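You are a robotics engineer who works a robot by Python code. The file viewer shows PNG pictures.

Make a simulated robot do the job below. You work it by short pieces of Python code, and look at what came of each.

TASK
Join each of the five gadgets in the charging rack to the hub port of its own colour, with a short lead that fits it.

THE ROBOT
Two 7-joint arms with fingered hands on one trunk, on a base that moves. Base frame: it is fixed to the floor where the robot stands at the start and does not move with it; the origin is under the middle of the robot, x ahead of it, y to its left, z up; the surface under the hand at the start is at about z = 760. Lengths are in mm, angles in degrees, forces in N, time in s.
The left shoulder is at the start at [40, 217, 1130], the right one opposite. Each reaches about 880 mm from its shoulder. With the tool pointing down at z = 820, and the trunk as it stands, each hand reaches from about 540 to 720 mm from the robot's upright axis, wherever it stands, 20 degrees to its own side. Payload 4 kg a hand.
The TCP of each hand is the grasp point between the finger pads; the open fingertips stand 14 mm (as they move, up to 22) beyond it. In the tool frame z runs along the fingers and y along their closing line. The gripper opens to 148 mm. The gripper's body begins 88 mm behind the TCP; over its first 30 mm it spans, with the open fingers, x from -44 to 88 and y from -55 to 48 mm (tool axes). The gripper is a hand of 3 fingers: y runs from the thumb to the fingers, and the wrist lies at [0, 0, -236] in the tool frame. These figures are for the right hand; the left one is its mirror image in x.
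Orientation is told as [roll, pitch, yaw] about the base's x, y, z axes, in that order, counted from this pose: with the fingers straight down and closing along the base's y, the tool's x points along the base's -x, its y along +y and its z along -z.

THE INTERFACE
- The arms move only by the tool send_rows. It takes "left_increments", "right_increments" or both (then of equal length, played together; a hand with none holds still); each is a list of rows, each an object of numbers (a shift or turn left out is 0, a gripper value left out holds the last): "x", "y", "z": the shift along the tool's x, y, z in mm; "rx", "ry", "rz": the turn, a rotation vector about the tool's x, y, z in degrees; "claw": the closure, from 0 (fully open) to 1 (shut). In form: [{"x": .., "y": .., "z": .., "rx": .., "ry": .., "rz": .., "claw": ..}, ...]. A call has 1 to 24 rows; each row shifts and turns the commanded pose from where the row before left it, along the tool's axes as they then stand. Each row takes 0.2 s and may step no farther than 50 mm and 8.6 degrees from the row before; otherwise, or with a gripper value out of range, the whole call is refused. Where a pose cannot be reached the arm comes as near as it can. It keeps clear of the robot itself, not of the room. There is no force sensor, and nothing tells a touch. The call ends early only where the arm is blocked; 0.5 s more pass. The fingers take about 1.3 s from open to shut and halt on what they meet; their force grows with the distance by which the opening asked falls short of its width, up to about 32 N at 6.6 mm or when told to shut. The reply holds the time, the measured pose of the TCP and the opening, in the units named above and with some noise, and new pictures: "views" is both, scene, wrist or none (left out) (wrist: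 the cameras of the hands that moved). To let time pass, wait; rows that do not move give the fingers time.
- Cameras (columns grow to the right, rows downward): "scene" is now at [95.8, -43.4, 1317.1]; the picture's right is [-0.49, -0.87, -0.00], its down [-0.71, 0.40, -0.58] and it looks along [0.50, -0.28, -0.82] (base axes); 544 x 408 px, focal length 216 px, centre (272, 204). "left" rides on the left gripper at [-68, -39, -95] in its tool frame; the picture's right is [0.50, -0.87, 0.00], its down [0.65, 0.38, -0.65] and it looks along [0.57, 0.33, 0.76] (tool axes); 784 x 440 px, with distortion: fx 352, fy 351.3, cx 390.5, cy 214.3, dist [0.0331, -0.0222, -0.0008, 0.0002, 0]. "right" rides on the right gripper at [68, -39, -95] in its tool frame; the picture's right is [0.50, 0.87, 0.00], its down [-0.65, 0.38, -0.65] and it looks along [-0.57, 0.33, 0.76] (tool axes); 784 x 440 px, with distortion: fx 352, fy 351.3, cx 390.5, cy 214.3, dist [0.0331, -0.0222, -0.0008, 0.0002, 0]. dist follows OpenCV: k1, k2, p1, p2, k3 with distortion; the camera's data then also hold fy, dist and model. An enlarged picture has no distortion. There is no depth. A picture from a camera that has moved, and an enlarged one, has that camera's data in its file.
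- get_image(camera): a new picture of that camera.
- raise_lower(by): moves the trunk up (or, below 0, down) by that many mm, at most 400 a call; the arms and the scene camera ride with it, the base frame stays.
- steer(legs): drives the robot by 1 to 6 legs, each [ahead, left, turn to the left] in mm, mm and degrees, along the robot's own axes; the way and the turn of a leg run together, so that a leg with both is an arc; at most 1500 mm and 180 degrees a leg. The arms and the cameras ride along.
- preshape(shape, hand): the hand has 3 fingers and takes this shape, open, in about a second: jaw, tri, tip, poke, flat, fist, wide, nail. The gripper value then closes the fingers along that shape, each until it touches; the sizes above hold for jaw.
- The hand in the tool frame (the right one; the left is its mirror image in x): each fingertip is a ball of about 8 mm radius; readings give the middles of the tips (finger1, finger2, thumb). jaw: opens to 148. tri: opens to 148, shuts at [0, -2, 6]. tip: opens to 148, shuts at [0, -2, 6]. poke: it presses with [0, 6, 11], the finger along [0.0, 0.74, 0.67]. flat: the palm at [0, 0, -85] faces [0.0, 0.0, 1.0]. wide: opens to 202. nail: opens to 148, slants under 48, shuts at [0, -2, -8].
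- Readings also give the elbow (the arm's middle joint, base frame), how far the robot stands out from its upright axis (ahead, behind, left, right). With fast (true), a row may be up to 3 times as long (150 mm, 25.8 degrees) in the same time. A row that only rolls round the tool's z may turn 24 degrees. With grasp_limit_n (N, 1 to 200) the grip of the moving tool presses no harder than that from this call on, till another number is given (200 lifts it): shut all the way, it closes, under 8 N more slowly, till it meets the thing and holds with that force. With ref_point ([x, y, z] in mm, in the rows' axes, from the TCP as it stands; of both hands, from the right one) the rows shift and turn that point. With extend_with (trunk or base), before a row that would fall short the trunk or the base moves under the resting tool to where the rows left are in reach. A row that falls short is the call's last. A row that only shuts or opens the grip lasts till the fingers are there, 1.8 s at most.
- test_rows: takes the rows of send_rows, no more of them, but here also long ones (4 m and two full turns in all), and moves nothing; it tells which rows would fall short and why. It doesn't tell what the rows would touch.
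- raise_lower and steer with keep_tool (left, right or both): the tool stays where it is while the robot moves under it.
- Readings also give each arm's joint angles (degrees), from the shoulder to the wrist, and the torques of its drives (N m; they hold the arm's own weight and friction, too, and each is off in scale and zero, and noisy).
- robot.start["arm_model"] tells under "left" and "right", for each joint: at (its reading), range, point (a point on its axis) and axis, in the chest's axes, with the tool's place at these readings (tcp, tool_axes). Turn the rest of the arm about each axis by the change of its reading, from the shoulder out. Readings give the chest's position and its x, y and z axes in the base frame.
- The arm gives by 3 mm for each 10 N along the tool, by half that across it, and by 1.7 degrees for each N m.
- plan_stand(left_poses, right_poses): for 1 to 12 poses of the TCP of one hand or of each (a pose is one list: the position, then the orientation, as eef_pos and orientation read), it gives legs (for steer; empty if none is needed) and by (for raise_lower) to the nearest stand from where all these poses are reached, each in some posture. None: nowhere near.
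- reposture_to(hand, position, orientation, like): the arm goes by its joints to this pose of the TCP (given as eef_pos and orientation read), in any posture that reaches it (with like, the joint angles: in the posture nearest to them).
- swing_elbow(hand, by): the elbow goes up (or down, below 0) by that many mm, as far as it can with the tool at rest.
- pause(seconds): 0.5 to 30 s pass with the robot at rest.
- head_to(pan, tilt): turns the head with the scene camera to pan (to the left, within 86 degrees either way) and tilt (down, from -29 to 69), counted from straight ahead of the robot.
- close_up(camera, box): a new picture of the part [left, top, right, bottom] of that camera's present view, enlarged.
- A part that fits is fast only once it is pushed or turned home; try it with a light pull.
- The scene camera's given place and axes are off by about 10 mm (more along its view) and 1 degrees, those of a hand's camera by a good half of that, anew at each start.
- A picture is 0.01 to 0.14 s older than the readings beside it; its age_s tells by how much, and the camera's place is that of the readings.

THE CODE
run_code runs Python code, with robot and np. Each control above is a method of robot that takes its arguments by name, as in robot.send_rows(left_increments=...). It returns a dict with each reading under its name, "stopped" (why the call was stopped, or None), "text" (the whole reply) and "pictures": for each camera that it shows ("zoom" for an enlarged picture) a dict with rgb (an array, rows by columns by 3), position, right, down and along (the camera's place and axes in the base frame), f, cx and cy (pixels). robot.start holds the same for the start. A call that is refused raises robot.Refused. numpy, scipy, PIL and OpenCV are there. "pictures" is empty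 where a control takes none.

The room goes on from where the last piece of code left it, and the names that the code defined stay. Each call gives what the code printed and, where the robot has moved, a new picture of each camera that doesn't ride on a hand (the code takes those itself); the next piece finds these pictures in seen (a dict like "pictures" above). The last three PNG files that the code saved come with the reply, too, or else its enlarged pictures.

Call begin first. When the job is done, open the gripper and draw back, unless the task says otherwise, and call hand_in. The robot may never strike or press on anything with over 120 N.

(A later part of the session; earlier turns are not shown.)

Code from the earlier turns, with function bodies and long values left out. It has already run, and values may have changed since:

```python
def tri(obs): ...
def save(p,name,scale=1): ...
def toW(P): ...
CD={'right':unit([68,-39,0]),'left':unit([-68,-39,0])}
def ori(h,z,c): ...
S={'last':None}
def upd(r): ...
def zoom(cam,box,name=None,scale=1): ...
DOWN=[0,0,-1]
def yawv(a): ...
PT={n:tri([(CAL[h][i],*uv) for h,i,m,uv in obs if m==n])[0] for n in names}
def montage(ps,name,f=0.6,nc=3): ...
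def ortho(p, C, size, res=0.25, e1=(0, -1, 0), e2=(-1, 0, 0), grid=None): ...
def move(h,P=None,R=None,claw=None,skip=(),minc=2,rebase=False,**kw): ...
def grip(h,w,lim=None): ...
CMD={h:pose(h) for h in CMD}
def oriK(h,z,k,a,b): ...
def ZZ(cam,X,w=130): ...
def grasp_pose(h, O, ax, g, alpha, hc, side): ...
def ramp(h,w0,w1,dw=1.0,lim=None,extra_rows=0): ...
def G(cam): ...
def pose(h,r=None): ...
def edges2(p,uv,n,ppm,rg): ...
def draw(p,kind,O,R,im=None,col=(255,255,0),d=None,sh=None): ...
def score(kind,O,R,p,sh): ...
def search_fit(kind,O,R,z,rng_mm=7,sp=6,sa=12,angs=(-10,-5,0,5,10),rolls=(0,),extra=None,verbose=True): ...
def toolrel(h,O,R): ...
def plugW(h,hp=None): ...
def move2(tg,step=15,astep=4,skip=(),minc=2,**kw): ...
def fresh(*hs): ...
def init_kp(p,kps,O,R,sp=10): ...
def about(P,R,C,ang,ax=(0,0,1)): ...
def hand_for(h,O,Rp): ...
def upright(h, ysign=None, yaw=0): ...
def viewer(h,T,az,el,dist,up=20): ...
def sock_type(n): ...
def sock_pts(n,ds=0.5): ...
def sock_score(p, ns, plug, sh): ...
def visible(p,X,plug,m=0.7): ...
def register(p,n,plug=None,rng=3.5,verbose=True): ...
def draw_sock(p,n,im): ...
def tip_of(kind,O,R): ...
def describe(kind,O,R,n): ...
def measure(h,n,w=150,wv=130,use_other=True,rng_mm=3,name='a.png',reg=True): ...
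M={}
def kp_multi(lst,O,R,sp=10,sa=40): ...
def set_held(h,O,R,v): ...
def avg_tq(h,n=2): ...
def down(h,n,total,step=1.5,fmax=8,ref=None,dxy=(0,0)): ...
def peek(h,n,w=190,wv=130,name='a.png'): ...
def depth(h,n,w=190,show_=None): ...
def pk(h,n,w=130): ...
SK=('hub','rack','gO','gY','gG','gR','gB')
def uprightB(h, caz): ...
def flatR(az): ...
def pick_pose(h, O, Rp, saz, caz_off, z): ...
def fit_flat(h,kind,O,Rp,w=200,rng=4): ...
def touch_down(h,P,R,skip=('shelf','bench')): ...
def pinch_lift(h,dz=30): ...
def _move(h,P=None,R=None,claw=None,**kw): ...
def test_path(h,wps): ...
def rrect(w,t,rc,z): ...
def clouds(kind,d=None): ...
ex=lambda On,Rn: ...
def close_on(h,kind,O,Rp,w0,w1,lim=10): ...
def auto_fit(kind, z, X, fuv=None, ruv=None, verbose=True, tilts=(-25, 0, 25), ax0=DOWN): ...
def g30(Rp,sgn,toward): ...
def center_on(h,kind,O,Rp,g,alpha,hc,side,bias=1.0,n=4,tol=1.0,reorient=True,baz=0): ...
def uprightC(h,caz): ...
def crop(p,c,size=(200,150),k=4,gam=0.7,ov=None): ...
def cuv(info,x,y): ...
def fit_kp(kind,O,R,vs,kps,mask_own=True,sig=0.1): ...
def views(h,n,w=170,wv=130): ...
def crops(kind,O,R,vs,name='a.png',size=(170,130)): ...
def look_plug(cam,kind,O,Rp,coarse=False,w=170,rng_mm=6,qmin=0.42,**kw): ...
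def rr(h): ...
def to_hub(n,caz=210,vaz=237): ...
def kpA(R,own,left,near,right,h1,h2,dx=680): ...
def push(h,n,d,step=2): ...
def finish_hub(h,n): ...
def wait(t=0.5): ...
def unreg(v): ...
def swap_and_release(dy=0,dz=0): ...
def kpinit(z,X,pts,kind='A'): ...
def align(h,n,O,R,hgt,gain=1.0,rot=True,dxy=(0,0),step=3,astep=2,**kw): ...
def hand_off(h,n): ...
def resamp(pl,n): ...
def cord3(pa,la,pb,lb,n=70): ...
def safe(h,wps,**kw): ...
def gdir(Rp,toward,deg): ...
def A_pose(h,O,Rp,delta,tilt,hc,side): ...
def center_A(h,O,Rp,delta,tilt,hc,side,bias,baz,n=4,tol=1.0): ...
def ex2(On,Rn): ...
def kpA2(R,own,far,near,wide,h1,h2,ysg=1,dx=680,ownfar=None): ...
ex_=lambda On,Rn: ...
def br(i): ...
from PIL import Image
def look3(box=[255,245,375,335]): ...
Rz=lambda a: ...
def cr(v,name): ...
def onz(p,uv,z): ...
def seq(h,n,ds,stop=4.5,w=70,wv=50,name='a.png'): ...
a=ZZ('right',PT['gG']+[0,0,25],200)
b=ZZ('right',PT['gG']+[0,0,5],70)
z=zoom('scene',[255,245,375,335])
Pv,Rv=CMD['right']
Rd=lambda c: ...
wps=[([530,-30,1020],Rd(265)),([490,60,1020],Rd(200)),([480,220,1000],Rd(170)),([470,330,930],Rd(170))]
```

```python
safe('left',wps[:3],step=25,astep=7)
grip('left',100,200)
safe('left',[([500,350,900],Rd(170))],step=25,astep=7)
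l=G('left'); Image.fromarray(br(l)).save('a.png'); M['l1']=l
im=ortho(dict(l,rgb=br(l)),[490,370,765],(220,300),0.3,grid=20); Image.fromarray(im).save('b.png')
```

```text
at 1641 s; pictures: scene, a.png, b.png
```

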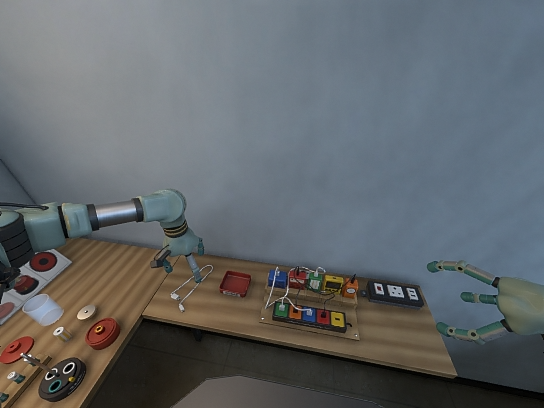

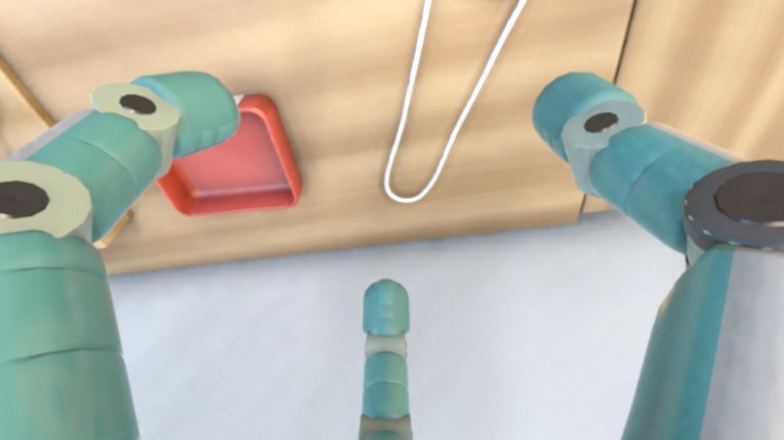

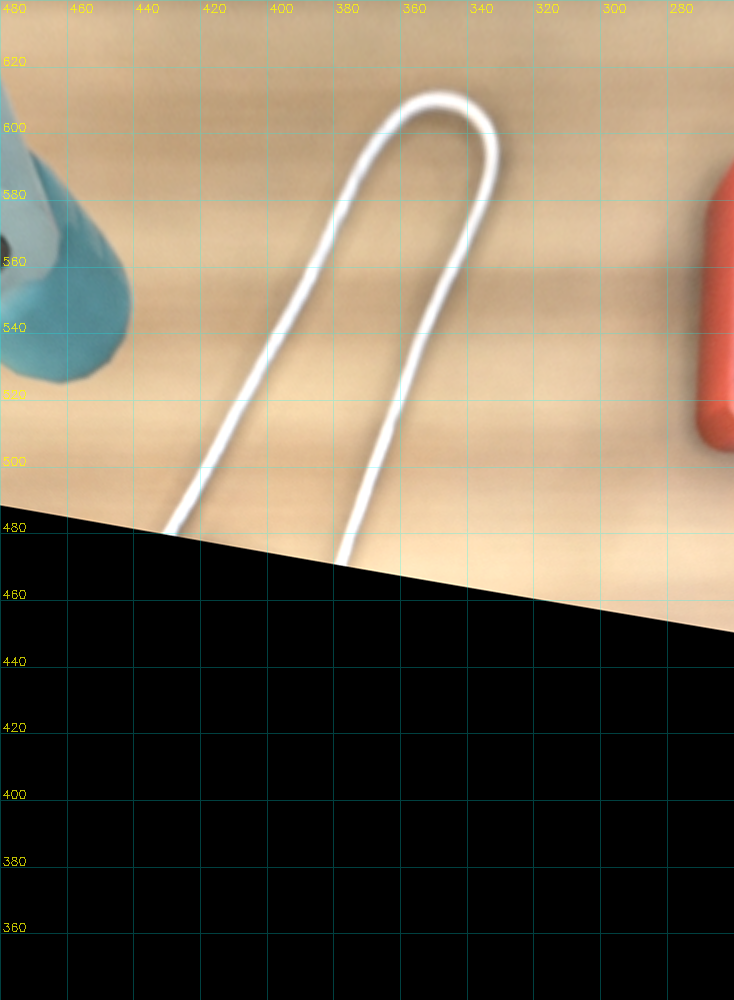

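```python
safe('left',[([420,395,850],Rd(170))],step=20,astep=7)
l=G('left'); Image.fromarray(br(l)).save('a.png'); M['l1']=l
z=ZZ('left',[450,398,765],330)
im=ortho(dict(z,rgb=br(z)),[455,398,765.5],(130,110),0.13,grid=10); Image.fromarray(im).save('b.png')
```

```text
at 1643 s; pictures: scene, a.png, b.png
```

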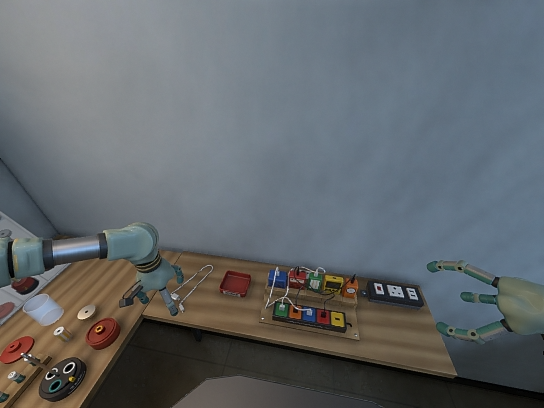

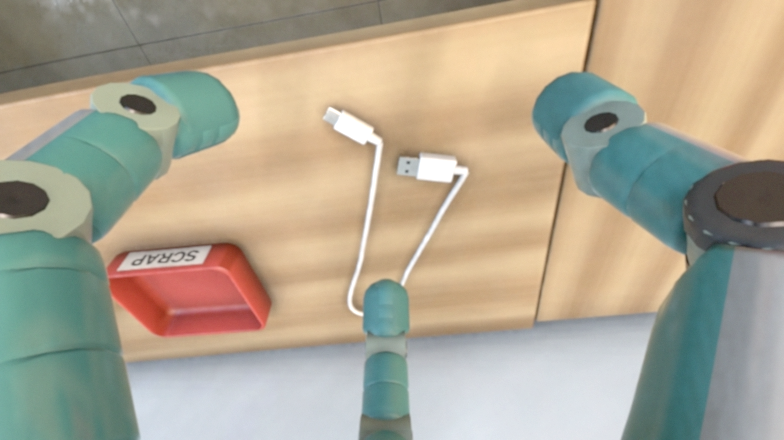

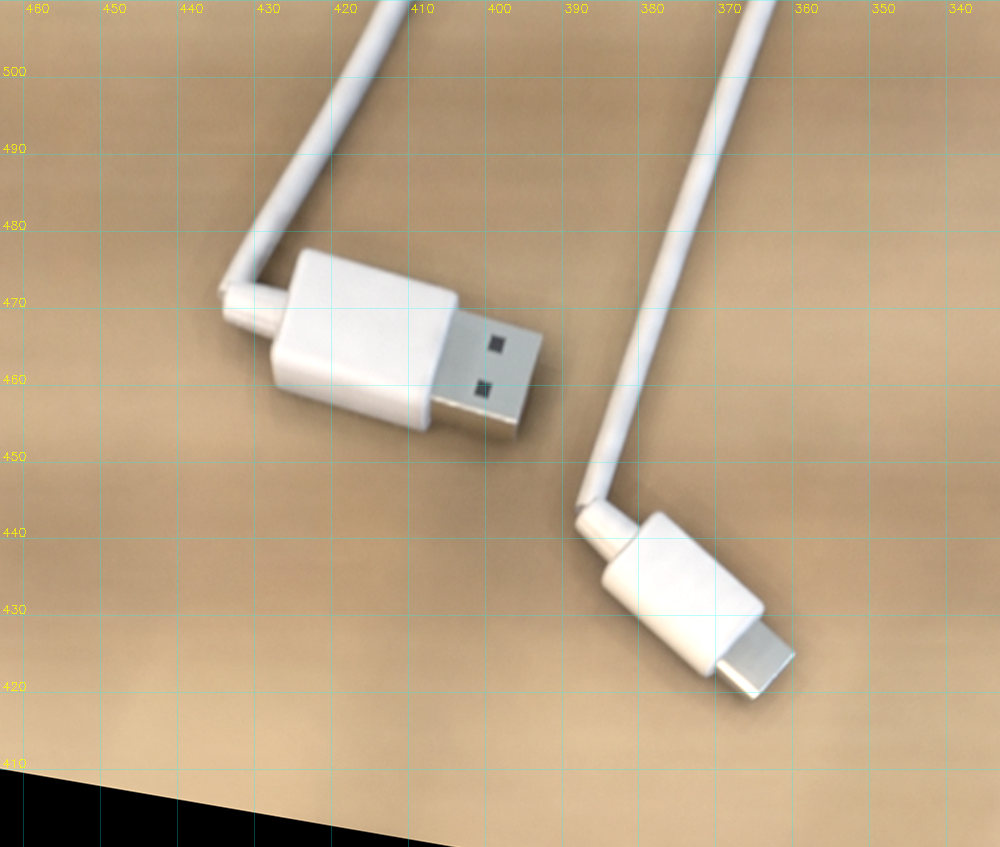

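```python
z,OA,RA=fit_flat('left','A',np.array([462.8,405.5,765.6]),flatR(255),w=200)
z2,OC,RC=fit_flat('left','C',np.array([427,368,765.]),flatR(227),w=200)
montage([draw(z,'A',OA,RA),draw(z2,'C',OC,RC)],'a.png',1,2)
azf=lambda R:np.degrees(np.arctan2(R[1,2],R[0,2]))%360
print(azf(RA),azf(RC))
upd(robot.preshape(shape='nail',hand='left')); grip('left',30,5); print(rr('left'),S['last']['left_fingertips'])
def pickC(O,Rp,saz,coff,z):
    C=O-Rp[:,2]*9.5; P=C-yawv(saz)*2.8; P[2]=z; return P,ori('left',DOWN,yawv(saz+coff))
P,R=pickC(OC,RC,azf(RC)+90,-60,790); print(P,test_path('left',[(P+[0,0,20],R),(P+[0,0,-30],R)]))
```

```text
fit [(131, 199)] O [463.5  405.7  764.63] axis [-0.28 -0.96  0.  ] x [ 0.96 -0.28 -0.02]
fit [(124, 151)] O [426.88 367.16 764.67] axis [-0.67 -0.74  0.01] x [ 0.74 -0.67 -0.  ]
253.4493011759688 228.04893681123997
(30.7, [22.1, 23.0, 24.5], [-7.8, -7.5, -7.9]) [[-19.2, 10.9, -7.8], [20.0, 11.4, -7.5], [-0.7, -24.5, -7.9]]
[431.15 376.1  790.  ] every row is in reach
at 1646 s; pictures: scene, a.png
```

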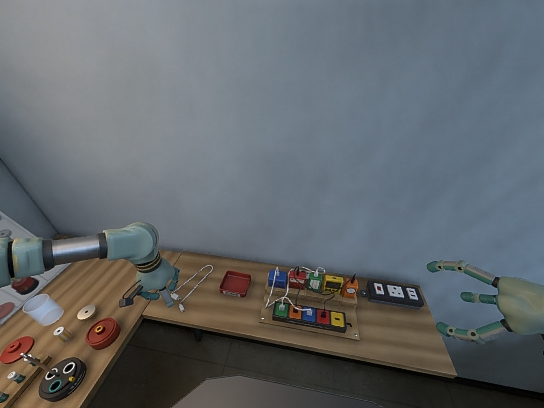

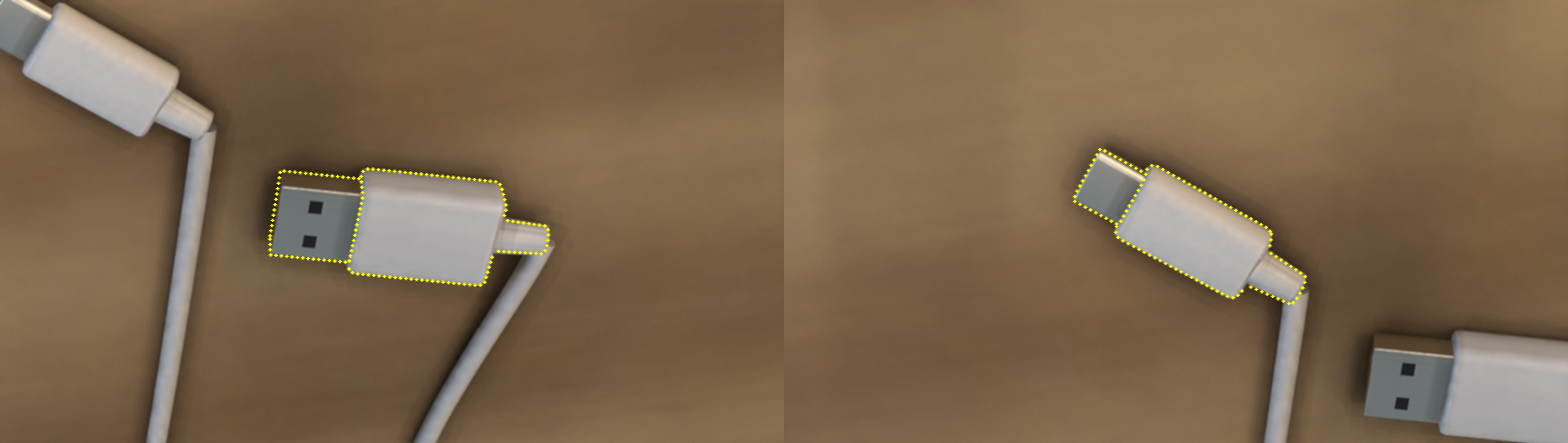

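```python
grip('left',27,5)
safe('left',[(P+[0,0,40],R),(P+[0,0,10],R)],step=15,astep=7); wait(0.4)
z2,OC,RC=fit_flat('left','C',OC,RC,w=200)
P,R=pickC(OC,RC,azf(RC)+90,-60,790)
touch_down('left',P,R)
a=ZZ('left',OC-RC[:,2]*10,300)
grip('left',0,4); wait(0.6); print(rr('left'))
b=ZZ('left',OC-RC[:,2]*10,300); montage([br(a),br(b)],'a.png',1,2)
```

```text
fit [(101, 141)] O [426.99 365.94 764.41] axis [-0.66 -0.75  0.02] x [ 0.75 -0.66  0.  ]
contact at 760.0 [ 0.1 -0.1  3.7] [431.1 375.2 759.8]
(14.4, [15.0, 15.0, 15.0], [-8.2, -9.1, -9.4])
at 1660 s; pictures: scene, a.png
```

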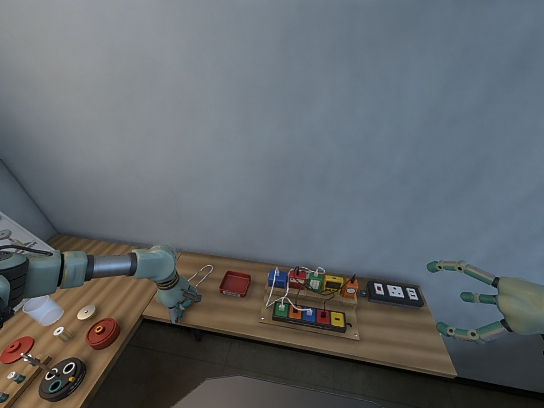

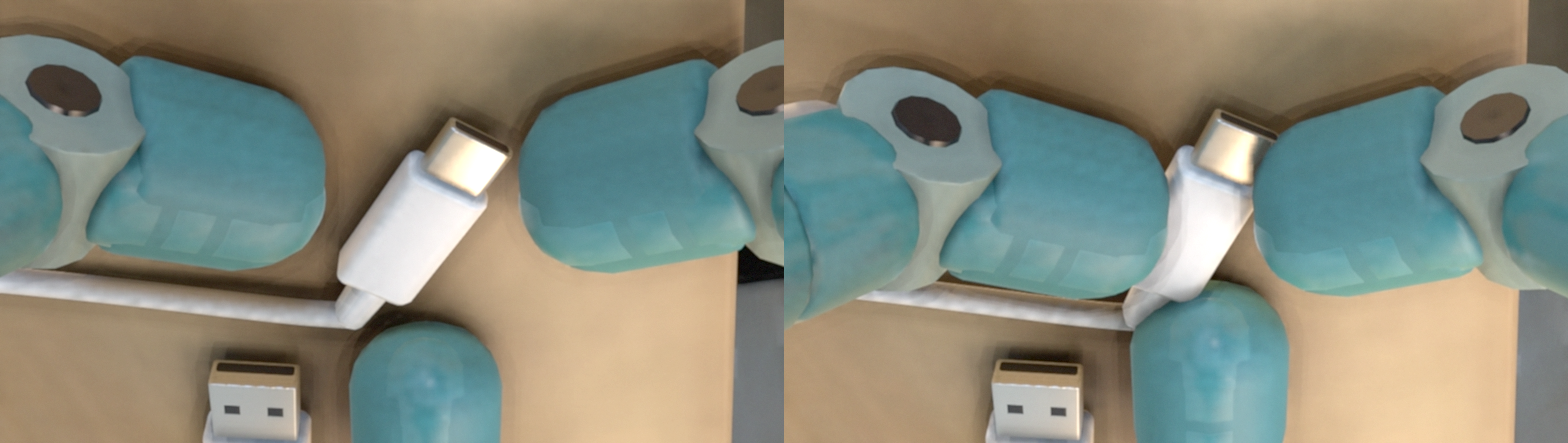

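```python
sk=('shelf','bench')
move('left',CMD['left'][0]+[0,0,4],skip=sk,step=3)
piv=np.array([444,385,765.]); P0,R0h=CMD['left']
for a_ in (-25,-50,-78):
    Q=Rz(a_); move('left',piv+Q@(P0-piv)+np.array([-6,-8,0])*(-a_/78),Q@R0h,skip=sk,step=5,astep=5)
wait(0.3); a=G('left'); Image.fromarray(br(a)).save('a.png'); print(rr('left'))
```

```text
(14.7, [13.3, 15.7, 15.7], [-8.3, -8.9, -8.6])
at 1667 s; pictures: scene, a.png
```

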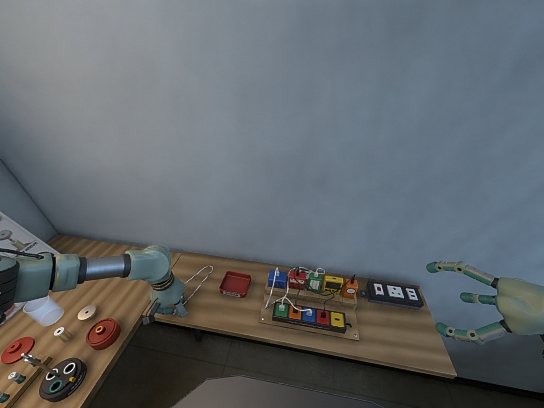

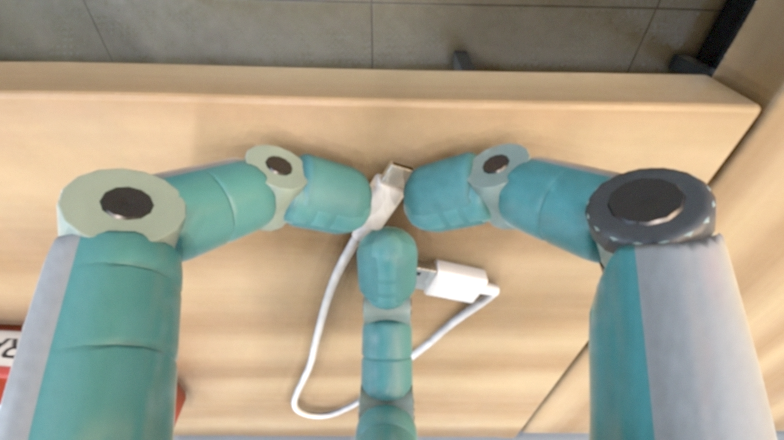

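```python
move('left',CMD['left'][0]+[0,0,-3.5],skip=sk,step=3)
ramp('left',12,28,3,lim=5); wait(0.3)
move('left',CMD['left'][0]+[0,0,40],skip=sk,step=8)
grip('left',70,5)
safe('left',[([420,395,850],Rd(170))],step=20,astep=7); wait(0.3)
l=G('left'); Image.fromarray(br(l)).save('a.png')
z=ZZ('left',[450,398,765],330)
im=ortho(dict(z,rgb=br(z)),[455,398,765.5],(130,120),0.13,grid=10); Image.fromarray(im).save('b.png')
```

```text
at 1674 s; pictures: scene, a.png, b.png
```

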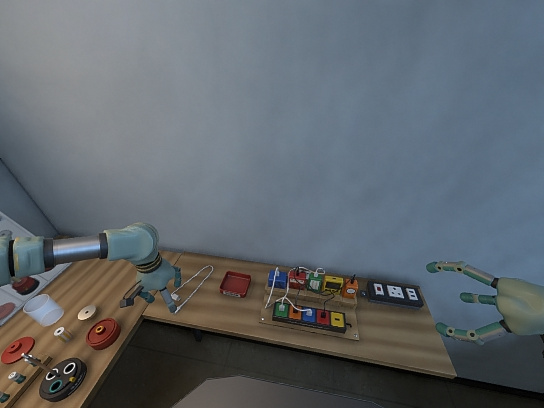

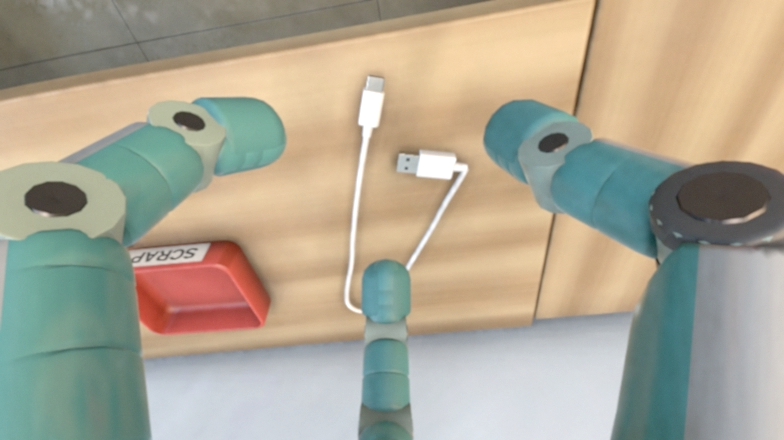

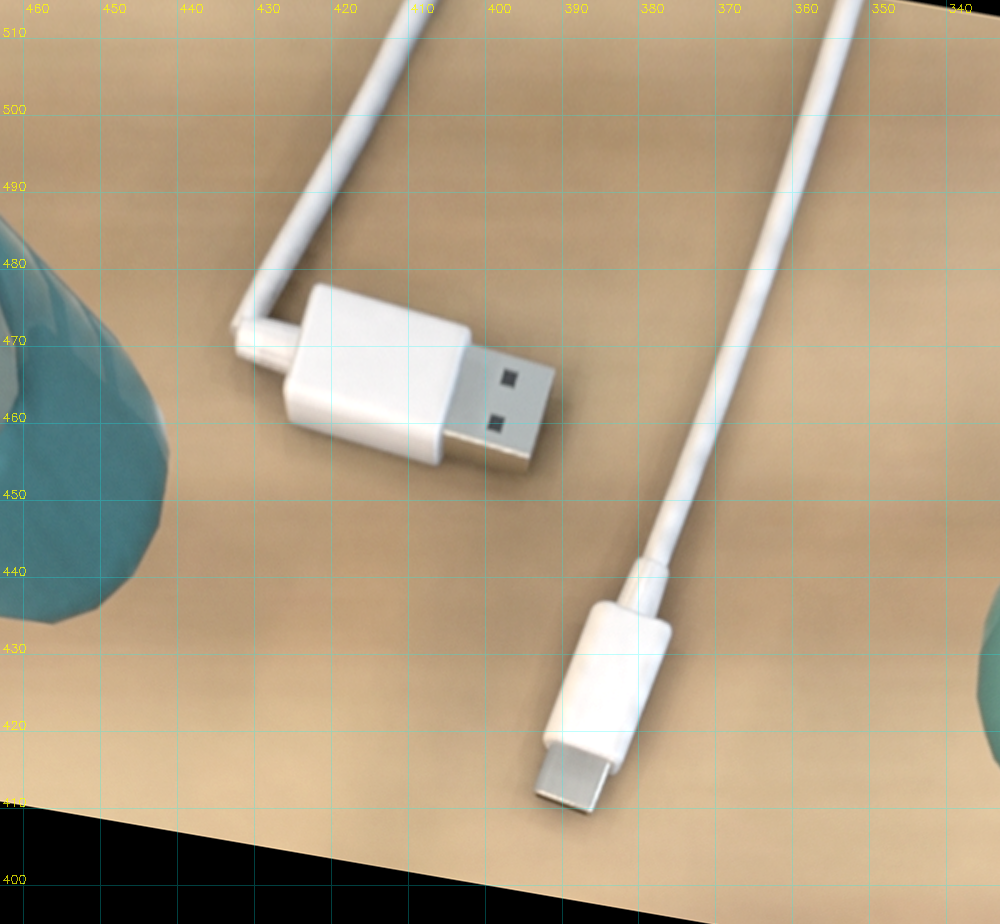

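```python
z,OA,RA=fit_flat('left','A',np.array([463.3,404,765.6]),flatR(253.5),w=200)
grip('left',33,5)
P,R=pick_pose('left',OA,RA,azf(RA)+90,-60,790); print(P)
safe('left',[(P+[0,0,40],R),(P+[0,0,10],R)],step=15,astep=7); wait(0.4)
z,OA,RA=fit_flat('left','A',OA,RA,w=200)
P,R=pick_pose('left',OA,RA,azf(RA)+90,-60,790)
touch_down('left',P,R)
a=ZZ('left',OA-RA[:,2]*10,300)
grip('left',0,4); wait(0.6); print(rr('left'))
b=ZZ('left',OA-RA[:,2]*10,300); montage([br(a),br(b)],'a.png',1,2)
```

```text
fit [(128, 199)] O [464.07 404.07 764.56] axis [-0.28 -0.96  0.01] x [ 0.96 -0.28 -0.02]
[463.68 415.13 790.  ]
fit [(140, 192)] O [461.16 404.95 765.83] axis [-0.28 -0.96  0.  ] x [ 0.96 -0.28  0.  ]
contact at 761.0 [-0.5  0.4  3.6] [462.7 414.3 760.8]
(18.1, [17.1, 16.9, 17.4], [-7.6, -7.7, -8.1])
at 1688 s; pictures: scene, a.png
```

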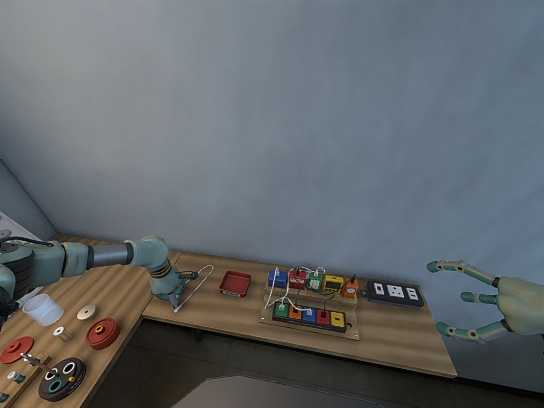

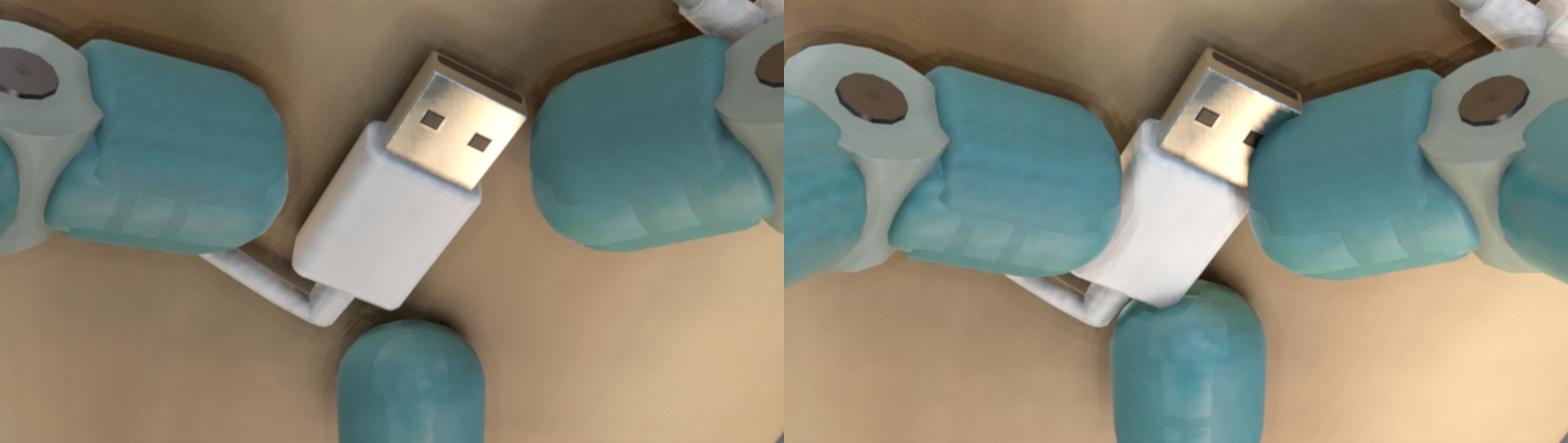

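```python
move('left',CMD['left'][0]+[0,0,4],skip=sk,step=3)
piv=np.array([471,432,765.]); P0,R0h=CMD['left']
for a_ in (-25,-50,-78,-105):
    Q=Rz(a_); move('left',piv+Q@(P0-piv)+np.array([-5,0,0])*(-a_/105),Q@R0h,skip=sk,step=5,astep=5)
wait(0.3); a=G('left'); Image.fromarray(br(a)).save('a.png'); print(rr('left'))
move('left',CMD['left'][0]+[0,0,-3.5],skip=sk,step=3)
ramp('left',16,34,3,lim=5); wait(0.3)
move('left',CMD['left'][0]+[0,0,40],skip=sk,step=8)
grip('left',60,5)
safe('left',[([425,420,840],Rd(150))],step=20,astep=7); wait(0.3)
l=G('left'); Image.fromarray(br(l)).save('b.png')
z=ZZ('left',[450,420,765],350)
im=ortho(dict(z,rgb=br(z)),[455,420,765.5],(130,120),0.13,grid=10); Image.fromarray(im).save('c.png')
```

```text
(18.3, [16.7, 16.4, 18.0], [-9.4, -8.5, -8.2])
at 1703 s; pictures: scene, a.png, b.png, c.png
```

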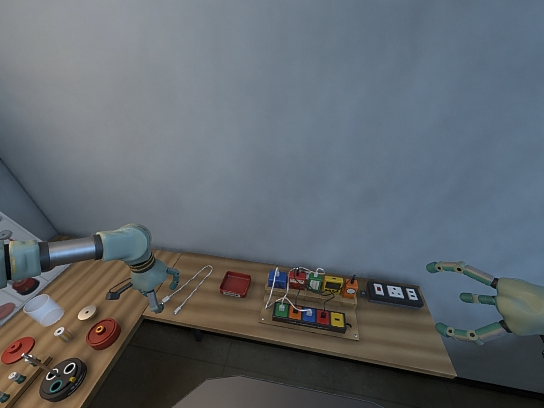

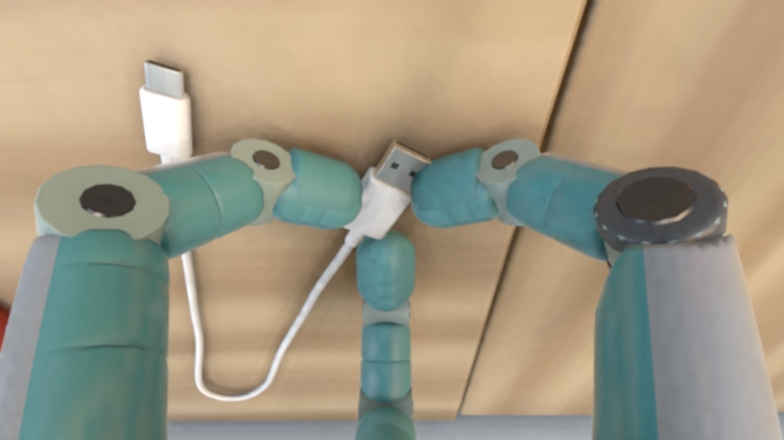

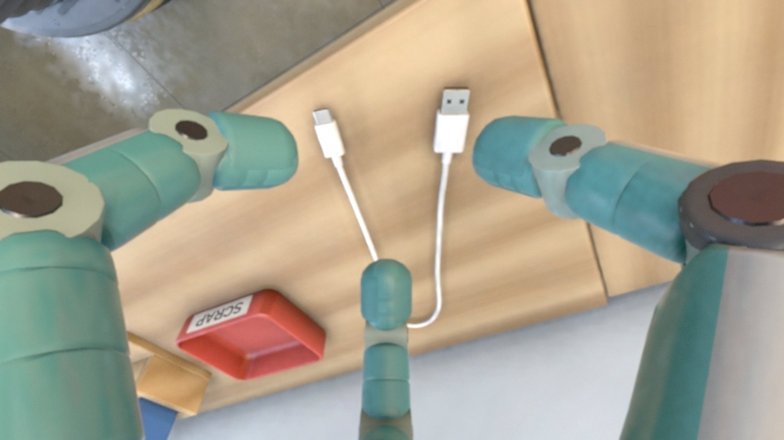

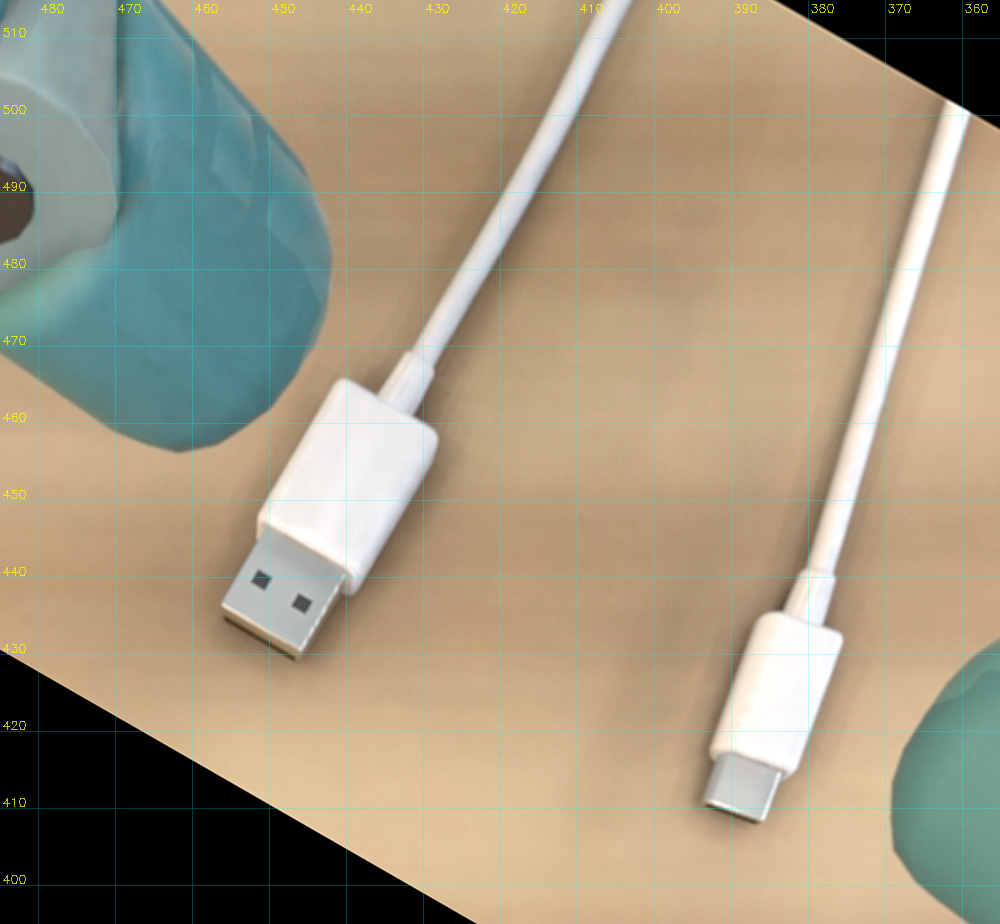

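```python
z,OA,RA=fit_flat('left','A',np.array([442.5,445.5,765.6]),flatR(149),w=200)
grip('left',36,5)
P,R=pick_pose('left',OA,RA,azf(RA)-90,60,790); print(P,azf(RA))
safe('left',[(P+[0,0,40],R),(P+[0,0,10],R)],step=15,astep=7); wait(0.4)
z,OA,RA=fit_flat('left','A',OA,RA,w=200)
P,R=pick_pose('left',OA,RA,azf(RA)-90,60,790)
touch_down('left',P,R)
ims=pinch_lift('left'); montage([br(i) for i in ims],'a.png',1,2); print(rr('left'))
```

```text
fit [(119, 185)] O [442.94 445.14 765.32] axis [-0.86  0.5   0.01] x [-0.5  -0.86  0.  ]
[450.26 436.84 790.  ] 149.84103269600928
fit [(154, 193)] O [442.99 445.56 765.32] axis [-0.86  0.5   0.  ] x [-0.5  -0.86 -0.  ]
contact at 759.0 [-0.8  0.9  5.7] [450.1 437.9 760.7]
20.4 [[-13.8, 7.8, -8.7], [13.1, 8.0, -8.7], [0.1, -17.8, -8.6]]
19.4 [[-14.4, 8.0, -7.3], [13.1, 8.0, -8.7], [0.0, -17.5, -7.2]]
(19.4, [16.5, 15.3, 17.5], [-7.3, -8.7, -7.2])
at 1719 s; pictures: scene, a.png
```

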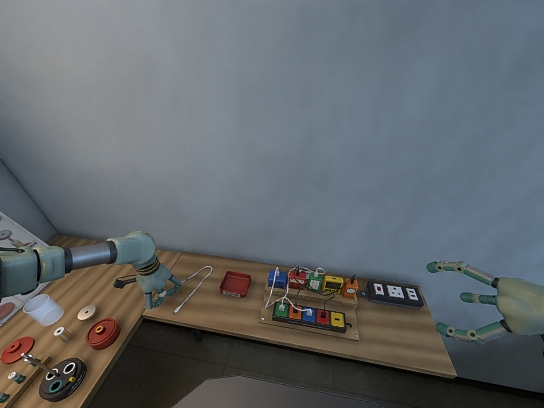

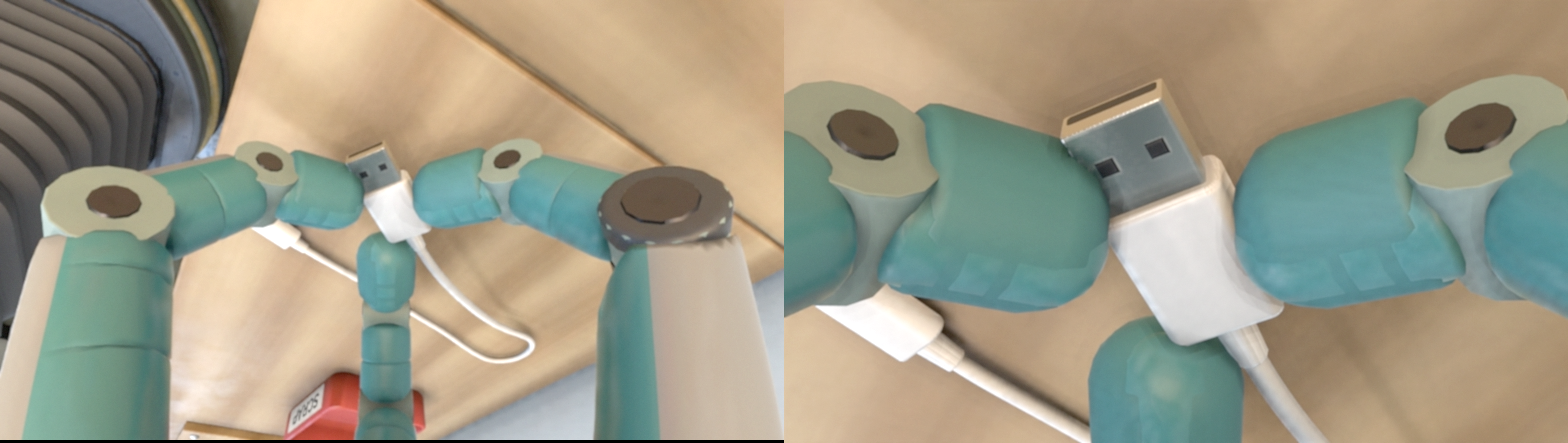

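```python
safe('left',[([480,410,900],Rd(135)),([500,385,1020],Rd(150))],step=10,astep=4)
upd(robot.raise_lower(by=60)); fresh(); print(pose('left')[0],pose('right')[0],S['last'].get('chest_position',None))
W1=([440,300,1240],ori('left',[0,-.1,-1],yawv(160))); W2=([440,220,1270],ori('left',[.25,-.45,-.86],yawv(200))); W3=([440,140,1330],oriK('left',[0.3,-0.95,0],DOWN,-0.866,0.5))
wps=[([470,360,1200],Rd(150)),W1,W2,W3]; print(test_path('left',wps))
safe('left',wps[:1],step=10,astep=4); wait(0.5)
l=G('left'); Image.fromarray(br(l)).save('a.png'); print(rr('left'))
```

```text
[ 499.62  382.18 1079.34] [ 420.7  -298.25 1098.18] None
every row is in reach
(19.8, [16.4, 15.9, 19.4], [-9.0, -8.2, -9.4])
at 1731 s; pictures: scene, a.png
```

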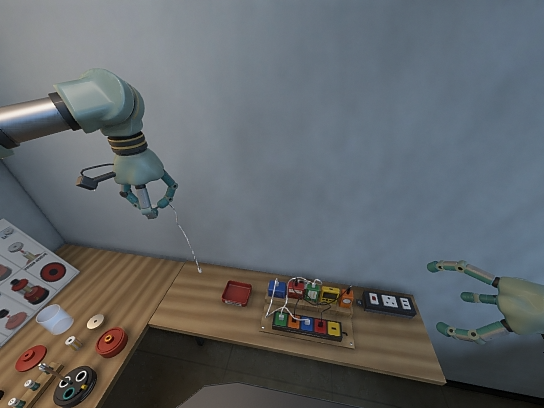

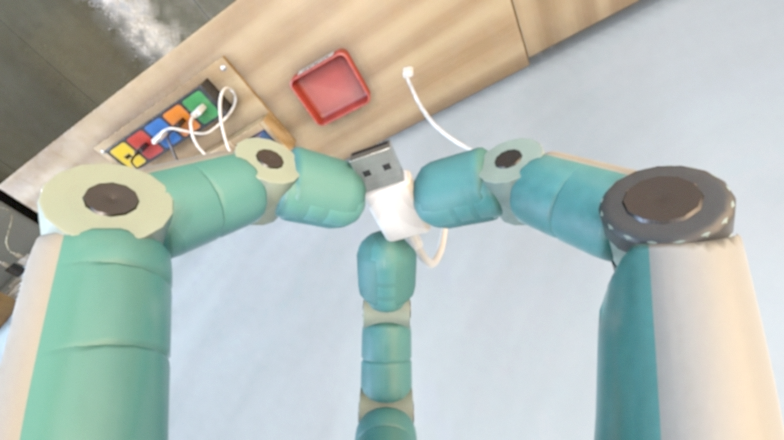

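```python
safe('left',[W1,W2,W3],step=10,astep=4); wait(1.0); print(rr('left'))
upd(robot.preshape(shape='jaw',hand='right')); grip('right',65,200)
Pg,Rgp=grasp_pose('right',[465,138,955],DOWN,yawv(85),28,12.5,-1); print(Pg,Rgp[:,2],Rgp@CD['right'])
wps=[([430,-150,1090],ori('right',[0.1,0.6,-0.8],yawv(215))),(Pg+[-10,-105,45],Rgp)]; print(test_path('right',wps))
safe('right',wps,step=20,astep=6); wait(0.5)
pa=G('right'); s=G('scene'); Image.fromarray(br(pa)).save('a.png')
safe('right',[(Pg+[-10,-85,5],Rgp)],step=15); wait(0.5); pb=G('right'); Image.fromarray(br(pb)).save('b.png')
```

```text
(19.3, [16.6, 16.2, 17.7], [-8.6, -9.0, -8.7])
[464.75 135.19 972.8 ] [ 0.04  0.47 -0.88] [-0.9  -0.36 -0.23]
every row is in reach
at 1754 s; pictures: scene, a.png, b.png
```

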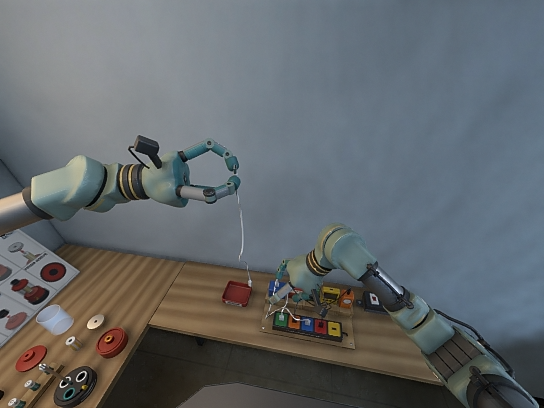

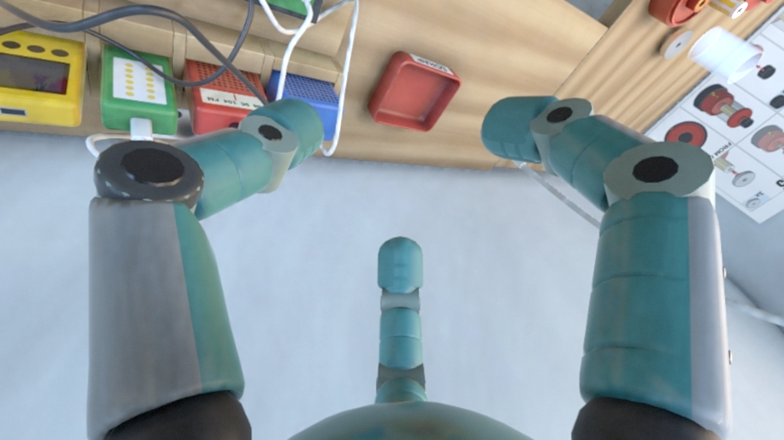

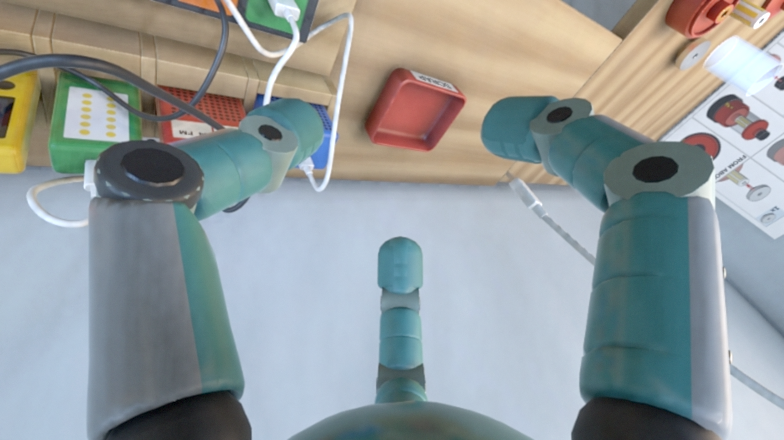

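```python
s=G('scene'); X,e=tri([(pb,526,194),(s,250,283)]); print(X,e)
safe('right',[(CMD['right'][0]+[X[0]-465,(X[1]-138)+25,X[2]-965+0],Rgp)],step=15); wait(0.6)
z=ZZ('right',X,200); save(dict(z,rgb=br(z)),'a.png'); pc=z['full']; Image.fromarray(br(pc)).save('b.png'); print(pose('right')[0])
zs=zoom('scene',[230,260,270,295]); Image.fromarray(br(zs)).save('c.png')
```

```text
[474.84 151.32 972.88] [9.21, 9.21]
[463.4   86.49 988.23]
at 1755 s; pictures: scene, a.png, b.png, c.png
```

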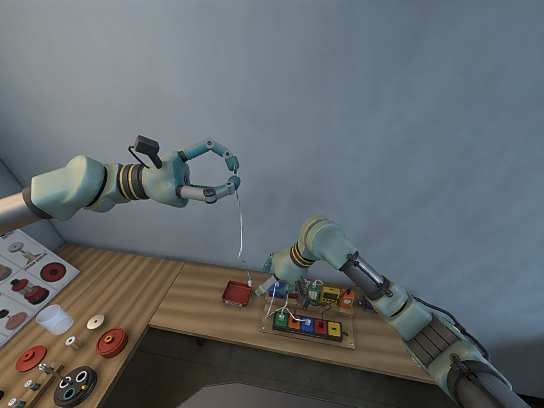

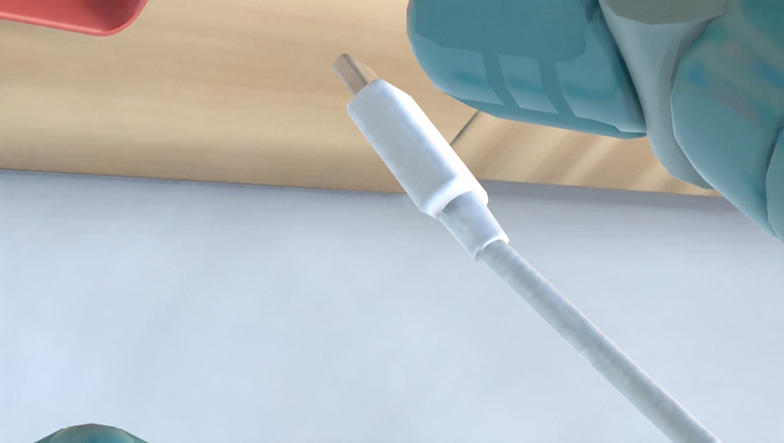

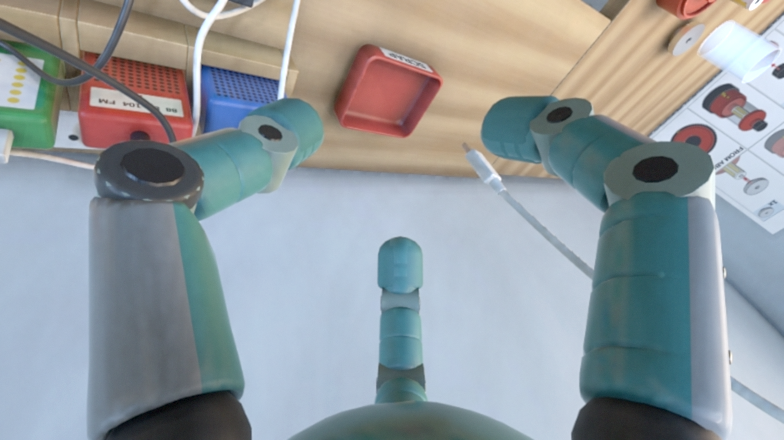

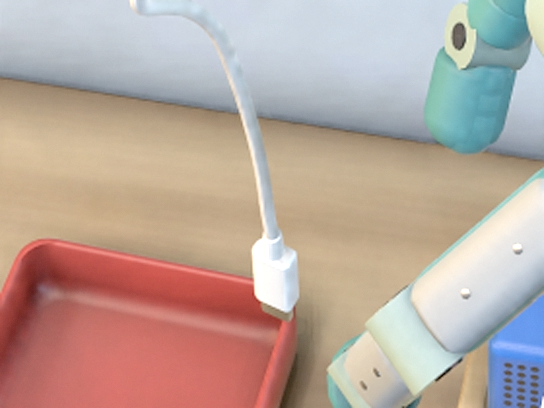

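```python
X2,e=tri([(pb,526,194),(pc,480,165)]); print(X2,e)
O,Rp=auto_fit('C',z,X2,(366,98),(460,200)); save(draw(z,'C',O,Rp),'a.png')
for d_ in (-12,0,12): print(gdir(Rp,yawv(85),d_))
```

```text
[459.64 137.56 975.08] [0.23, 0.23]
71 [467.4 153.2 956.7] [-0.02 -0.02 -1.  ] x az 80
71 [468.3 154.8 954.9] [-0.08 -0.13 -0.99] x az 82
71 [467.2 152.9 956.9] [-0.01 -0.01 -1.  ] x az 80
70 [468.1 154.5 955.4] [-0.05 -0.08 -1.  ] x az 81
fit [(77, 127)] O [468.22 154.9  955.2 ] axis [-0.06 -0.07 -1.  ] x [ 0.15  0.99 -0.07]
[-0.94  0.35  0.03]
[-0.99  0.15  0.04]
[-1.   -0.06  0.06]
at 1755 s; pictures: a.png
```

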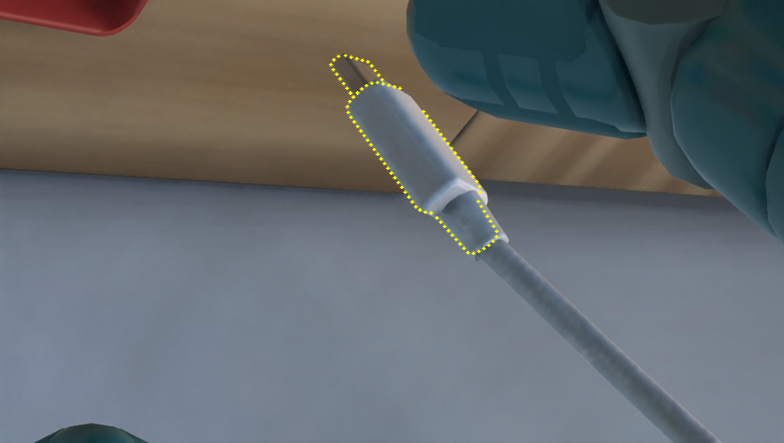

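```python
for a_ in (30,45,60,75,90):
    print(a_,test_path('left',[([460,140,1330],Rz(a_/2)@W3[1]),([480,140,1330],Rz(a_)@W3[1])])[:150])
for ga in (60,45,30,10,-10,-22):
    P_,R_=grasp_pose('right',[480,150,955],DOWN,yawv(ga),28,12.5,-1)
    print(ga,test_path('right',[(P_-yawv(ga)*70+[0,0,15],R_),(P_,R_)])[:150])
print(toW(S['last']['left_elbow']),G('scene')['position'])
```

```text
30 every row is in reach
45 left hand would fall short: row 3, 4 (row 3: joint 4 at its end (1 is at the shoulder); short by 2.0 mm and 4.0 degrees; the last pose is in reach wit
60 left hand would fall short: row 4, 5, 6 (row 4: joint 4 at its end (1 is at the shoulder); short by 6.0 mm and 12.0 degrees; the last pose is in reach
75 left hand would fall short: row 3, 4, 5, 6 (row 3: joint 4 at its end (1 is at the shoulder); short by 5.0 mm and 11.0 degrees; the last pose is in re
90 left hand would fall short: row 3, 4, 5, 6, 7 (row 3: joint 4 at its end (1 is at the shoulder); short by 1.0 mm and 8.0 degrees; the last pose is in 
60 every row is in reach
45 every row is in reach
30 every row is in reach
10 every row is in reach
-10 every row is in reach
-22 every row is in reach
[ 169.24  559.09 1281.9 ] [ 121.68   22.31 1525.5 ]
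at 1755 s; pictures: scene
```

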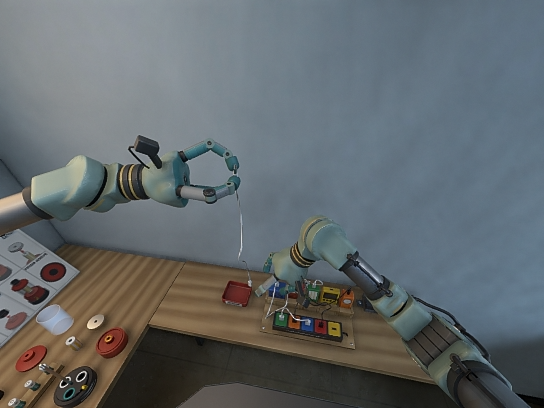

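```python
safe('right',[([420,40,1020],Rgp)],step=15)
safe('left',[([450,140,1330],Rz(30)@W3[1])],step=8,astep=3)
P_,R_=grasp_pose('right',[475,155,958],DOWN,yawv(10),28,12.5,-1)
Pm,Rm_=grasp_pose('right',[475,155,958],DOWN,yawv(48),28,12.5,-1)
safe('right',[([385,80,1000],Rm_),(P_-yawv(10)*85+[0,0,5],R_)],step=15,astep=6); wait(1.0)
pa=G('right'); Image.fromarray(br(pa)).save('a.png')
safe('right',[(P_-yawv(10)*70+[0,-25,-10],R_)],step=10); wait(0.5)
pb=G('right'); Image.fromarray(br(pb)).save('b.png')
```

```text
Traceback (most recent call last):
  File "code287", line 2, in <module>
    safe('left',[([450,140,1330],Rz(30)@W3[1])],step=8,astep=3)
    ~~~~^^^^^^^^^^^^^^^^^^^^^^^^^^^^^^^^^^^^^^^^^^^^^^^^^^^^^^^
  File "code201", line 3, in safe
    if 'every row' not in t: raise RuntimeError(t)
                             ^^^^^^^^^^^^^^^^^^^^^
RuntimeError: left hand would fall short: row 3 (row 3: joint 4 at its end (1 is at the shoulder); short by 1.0 mm and 5.0 degrees; the last pose is in reach with the trunk moved by -100.0 mm; with extend_with the robot looks for a place from which the rows are in reach)
at 1757 s; pictures: scene
```

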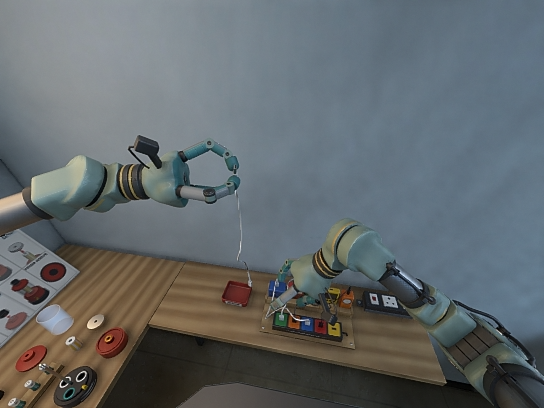

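```python
safe('left',[([460,140,1330],Rz(12)@W3[1]),([482,140,1330],Rz(28)@W3[1])],step=8,astep=3)
P_,R_=grasp_pose('right',[505,160,958],DOWN,yawv(10),28,12.5,-1)
Pm,Rm_=grasp_pose('right',[475,155,958],DOWN,yawv(48),28,12.5,-1)
safe('right',[([405,90,1000],Rm_),(P_-yawv(10)*85+[0,0,5],R_)],step=15,astep=6); wait(1.0)
pa=G('right'); Image.fromarray(br(pa)).save('a.png')
safe('right',[(P_-yawv(10)*70+[0,30,0],R_)],step=10); wait(0.5)
pb=G('right'); Image.fromarray(br(pb)).save('b.png')
```

```text
at 1768 s; pictures: scene, a.png, b.png
```

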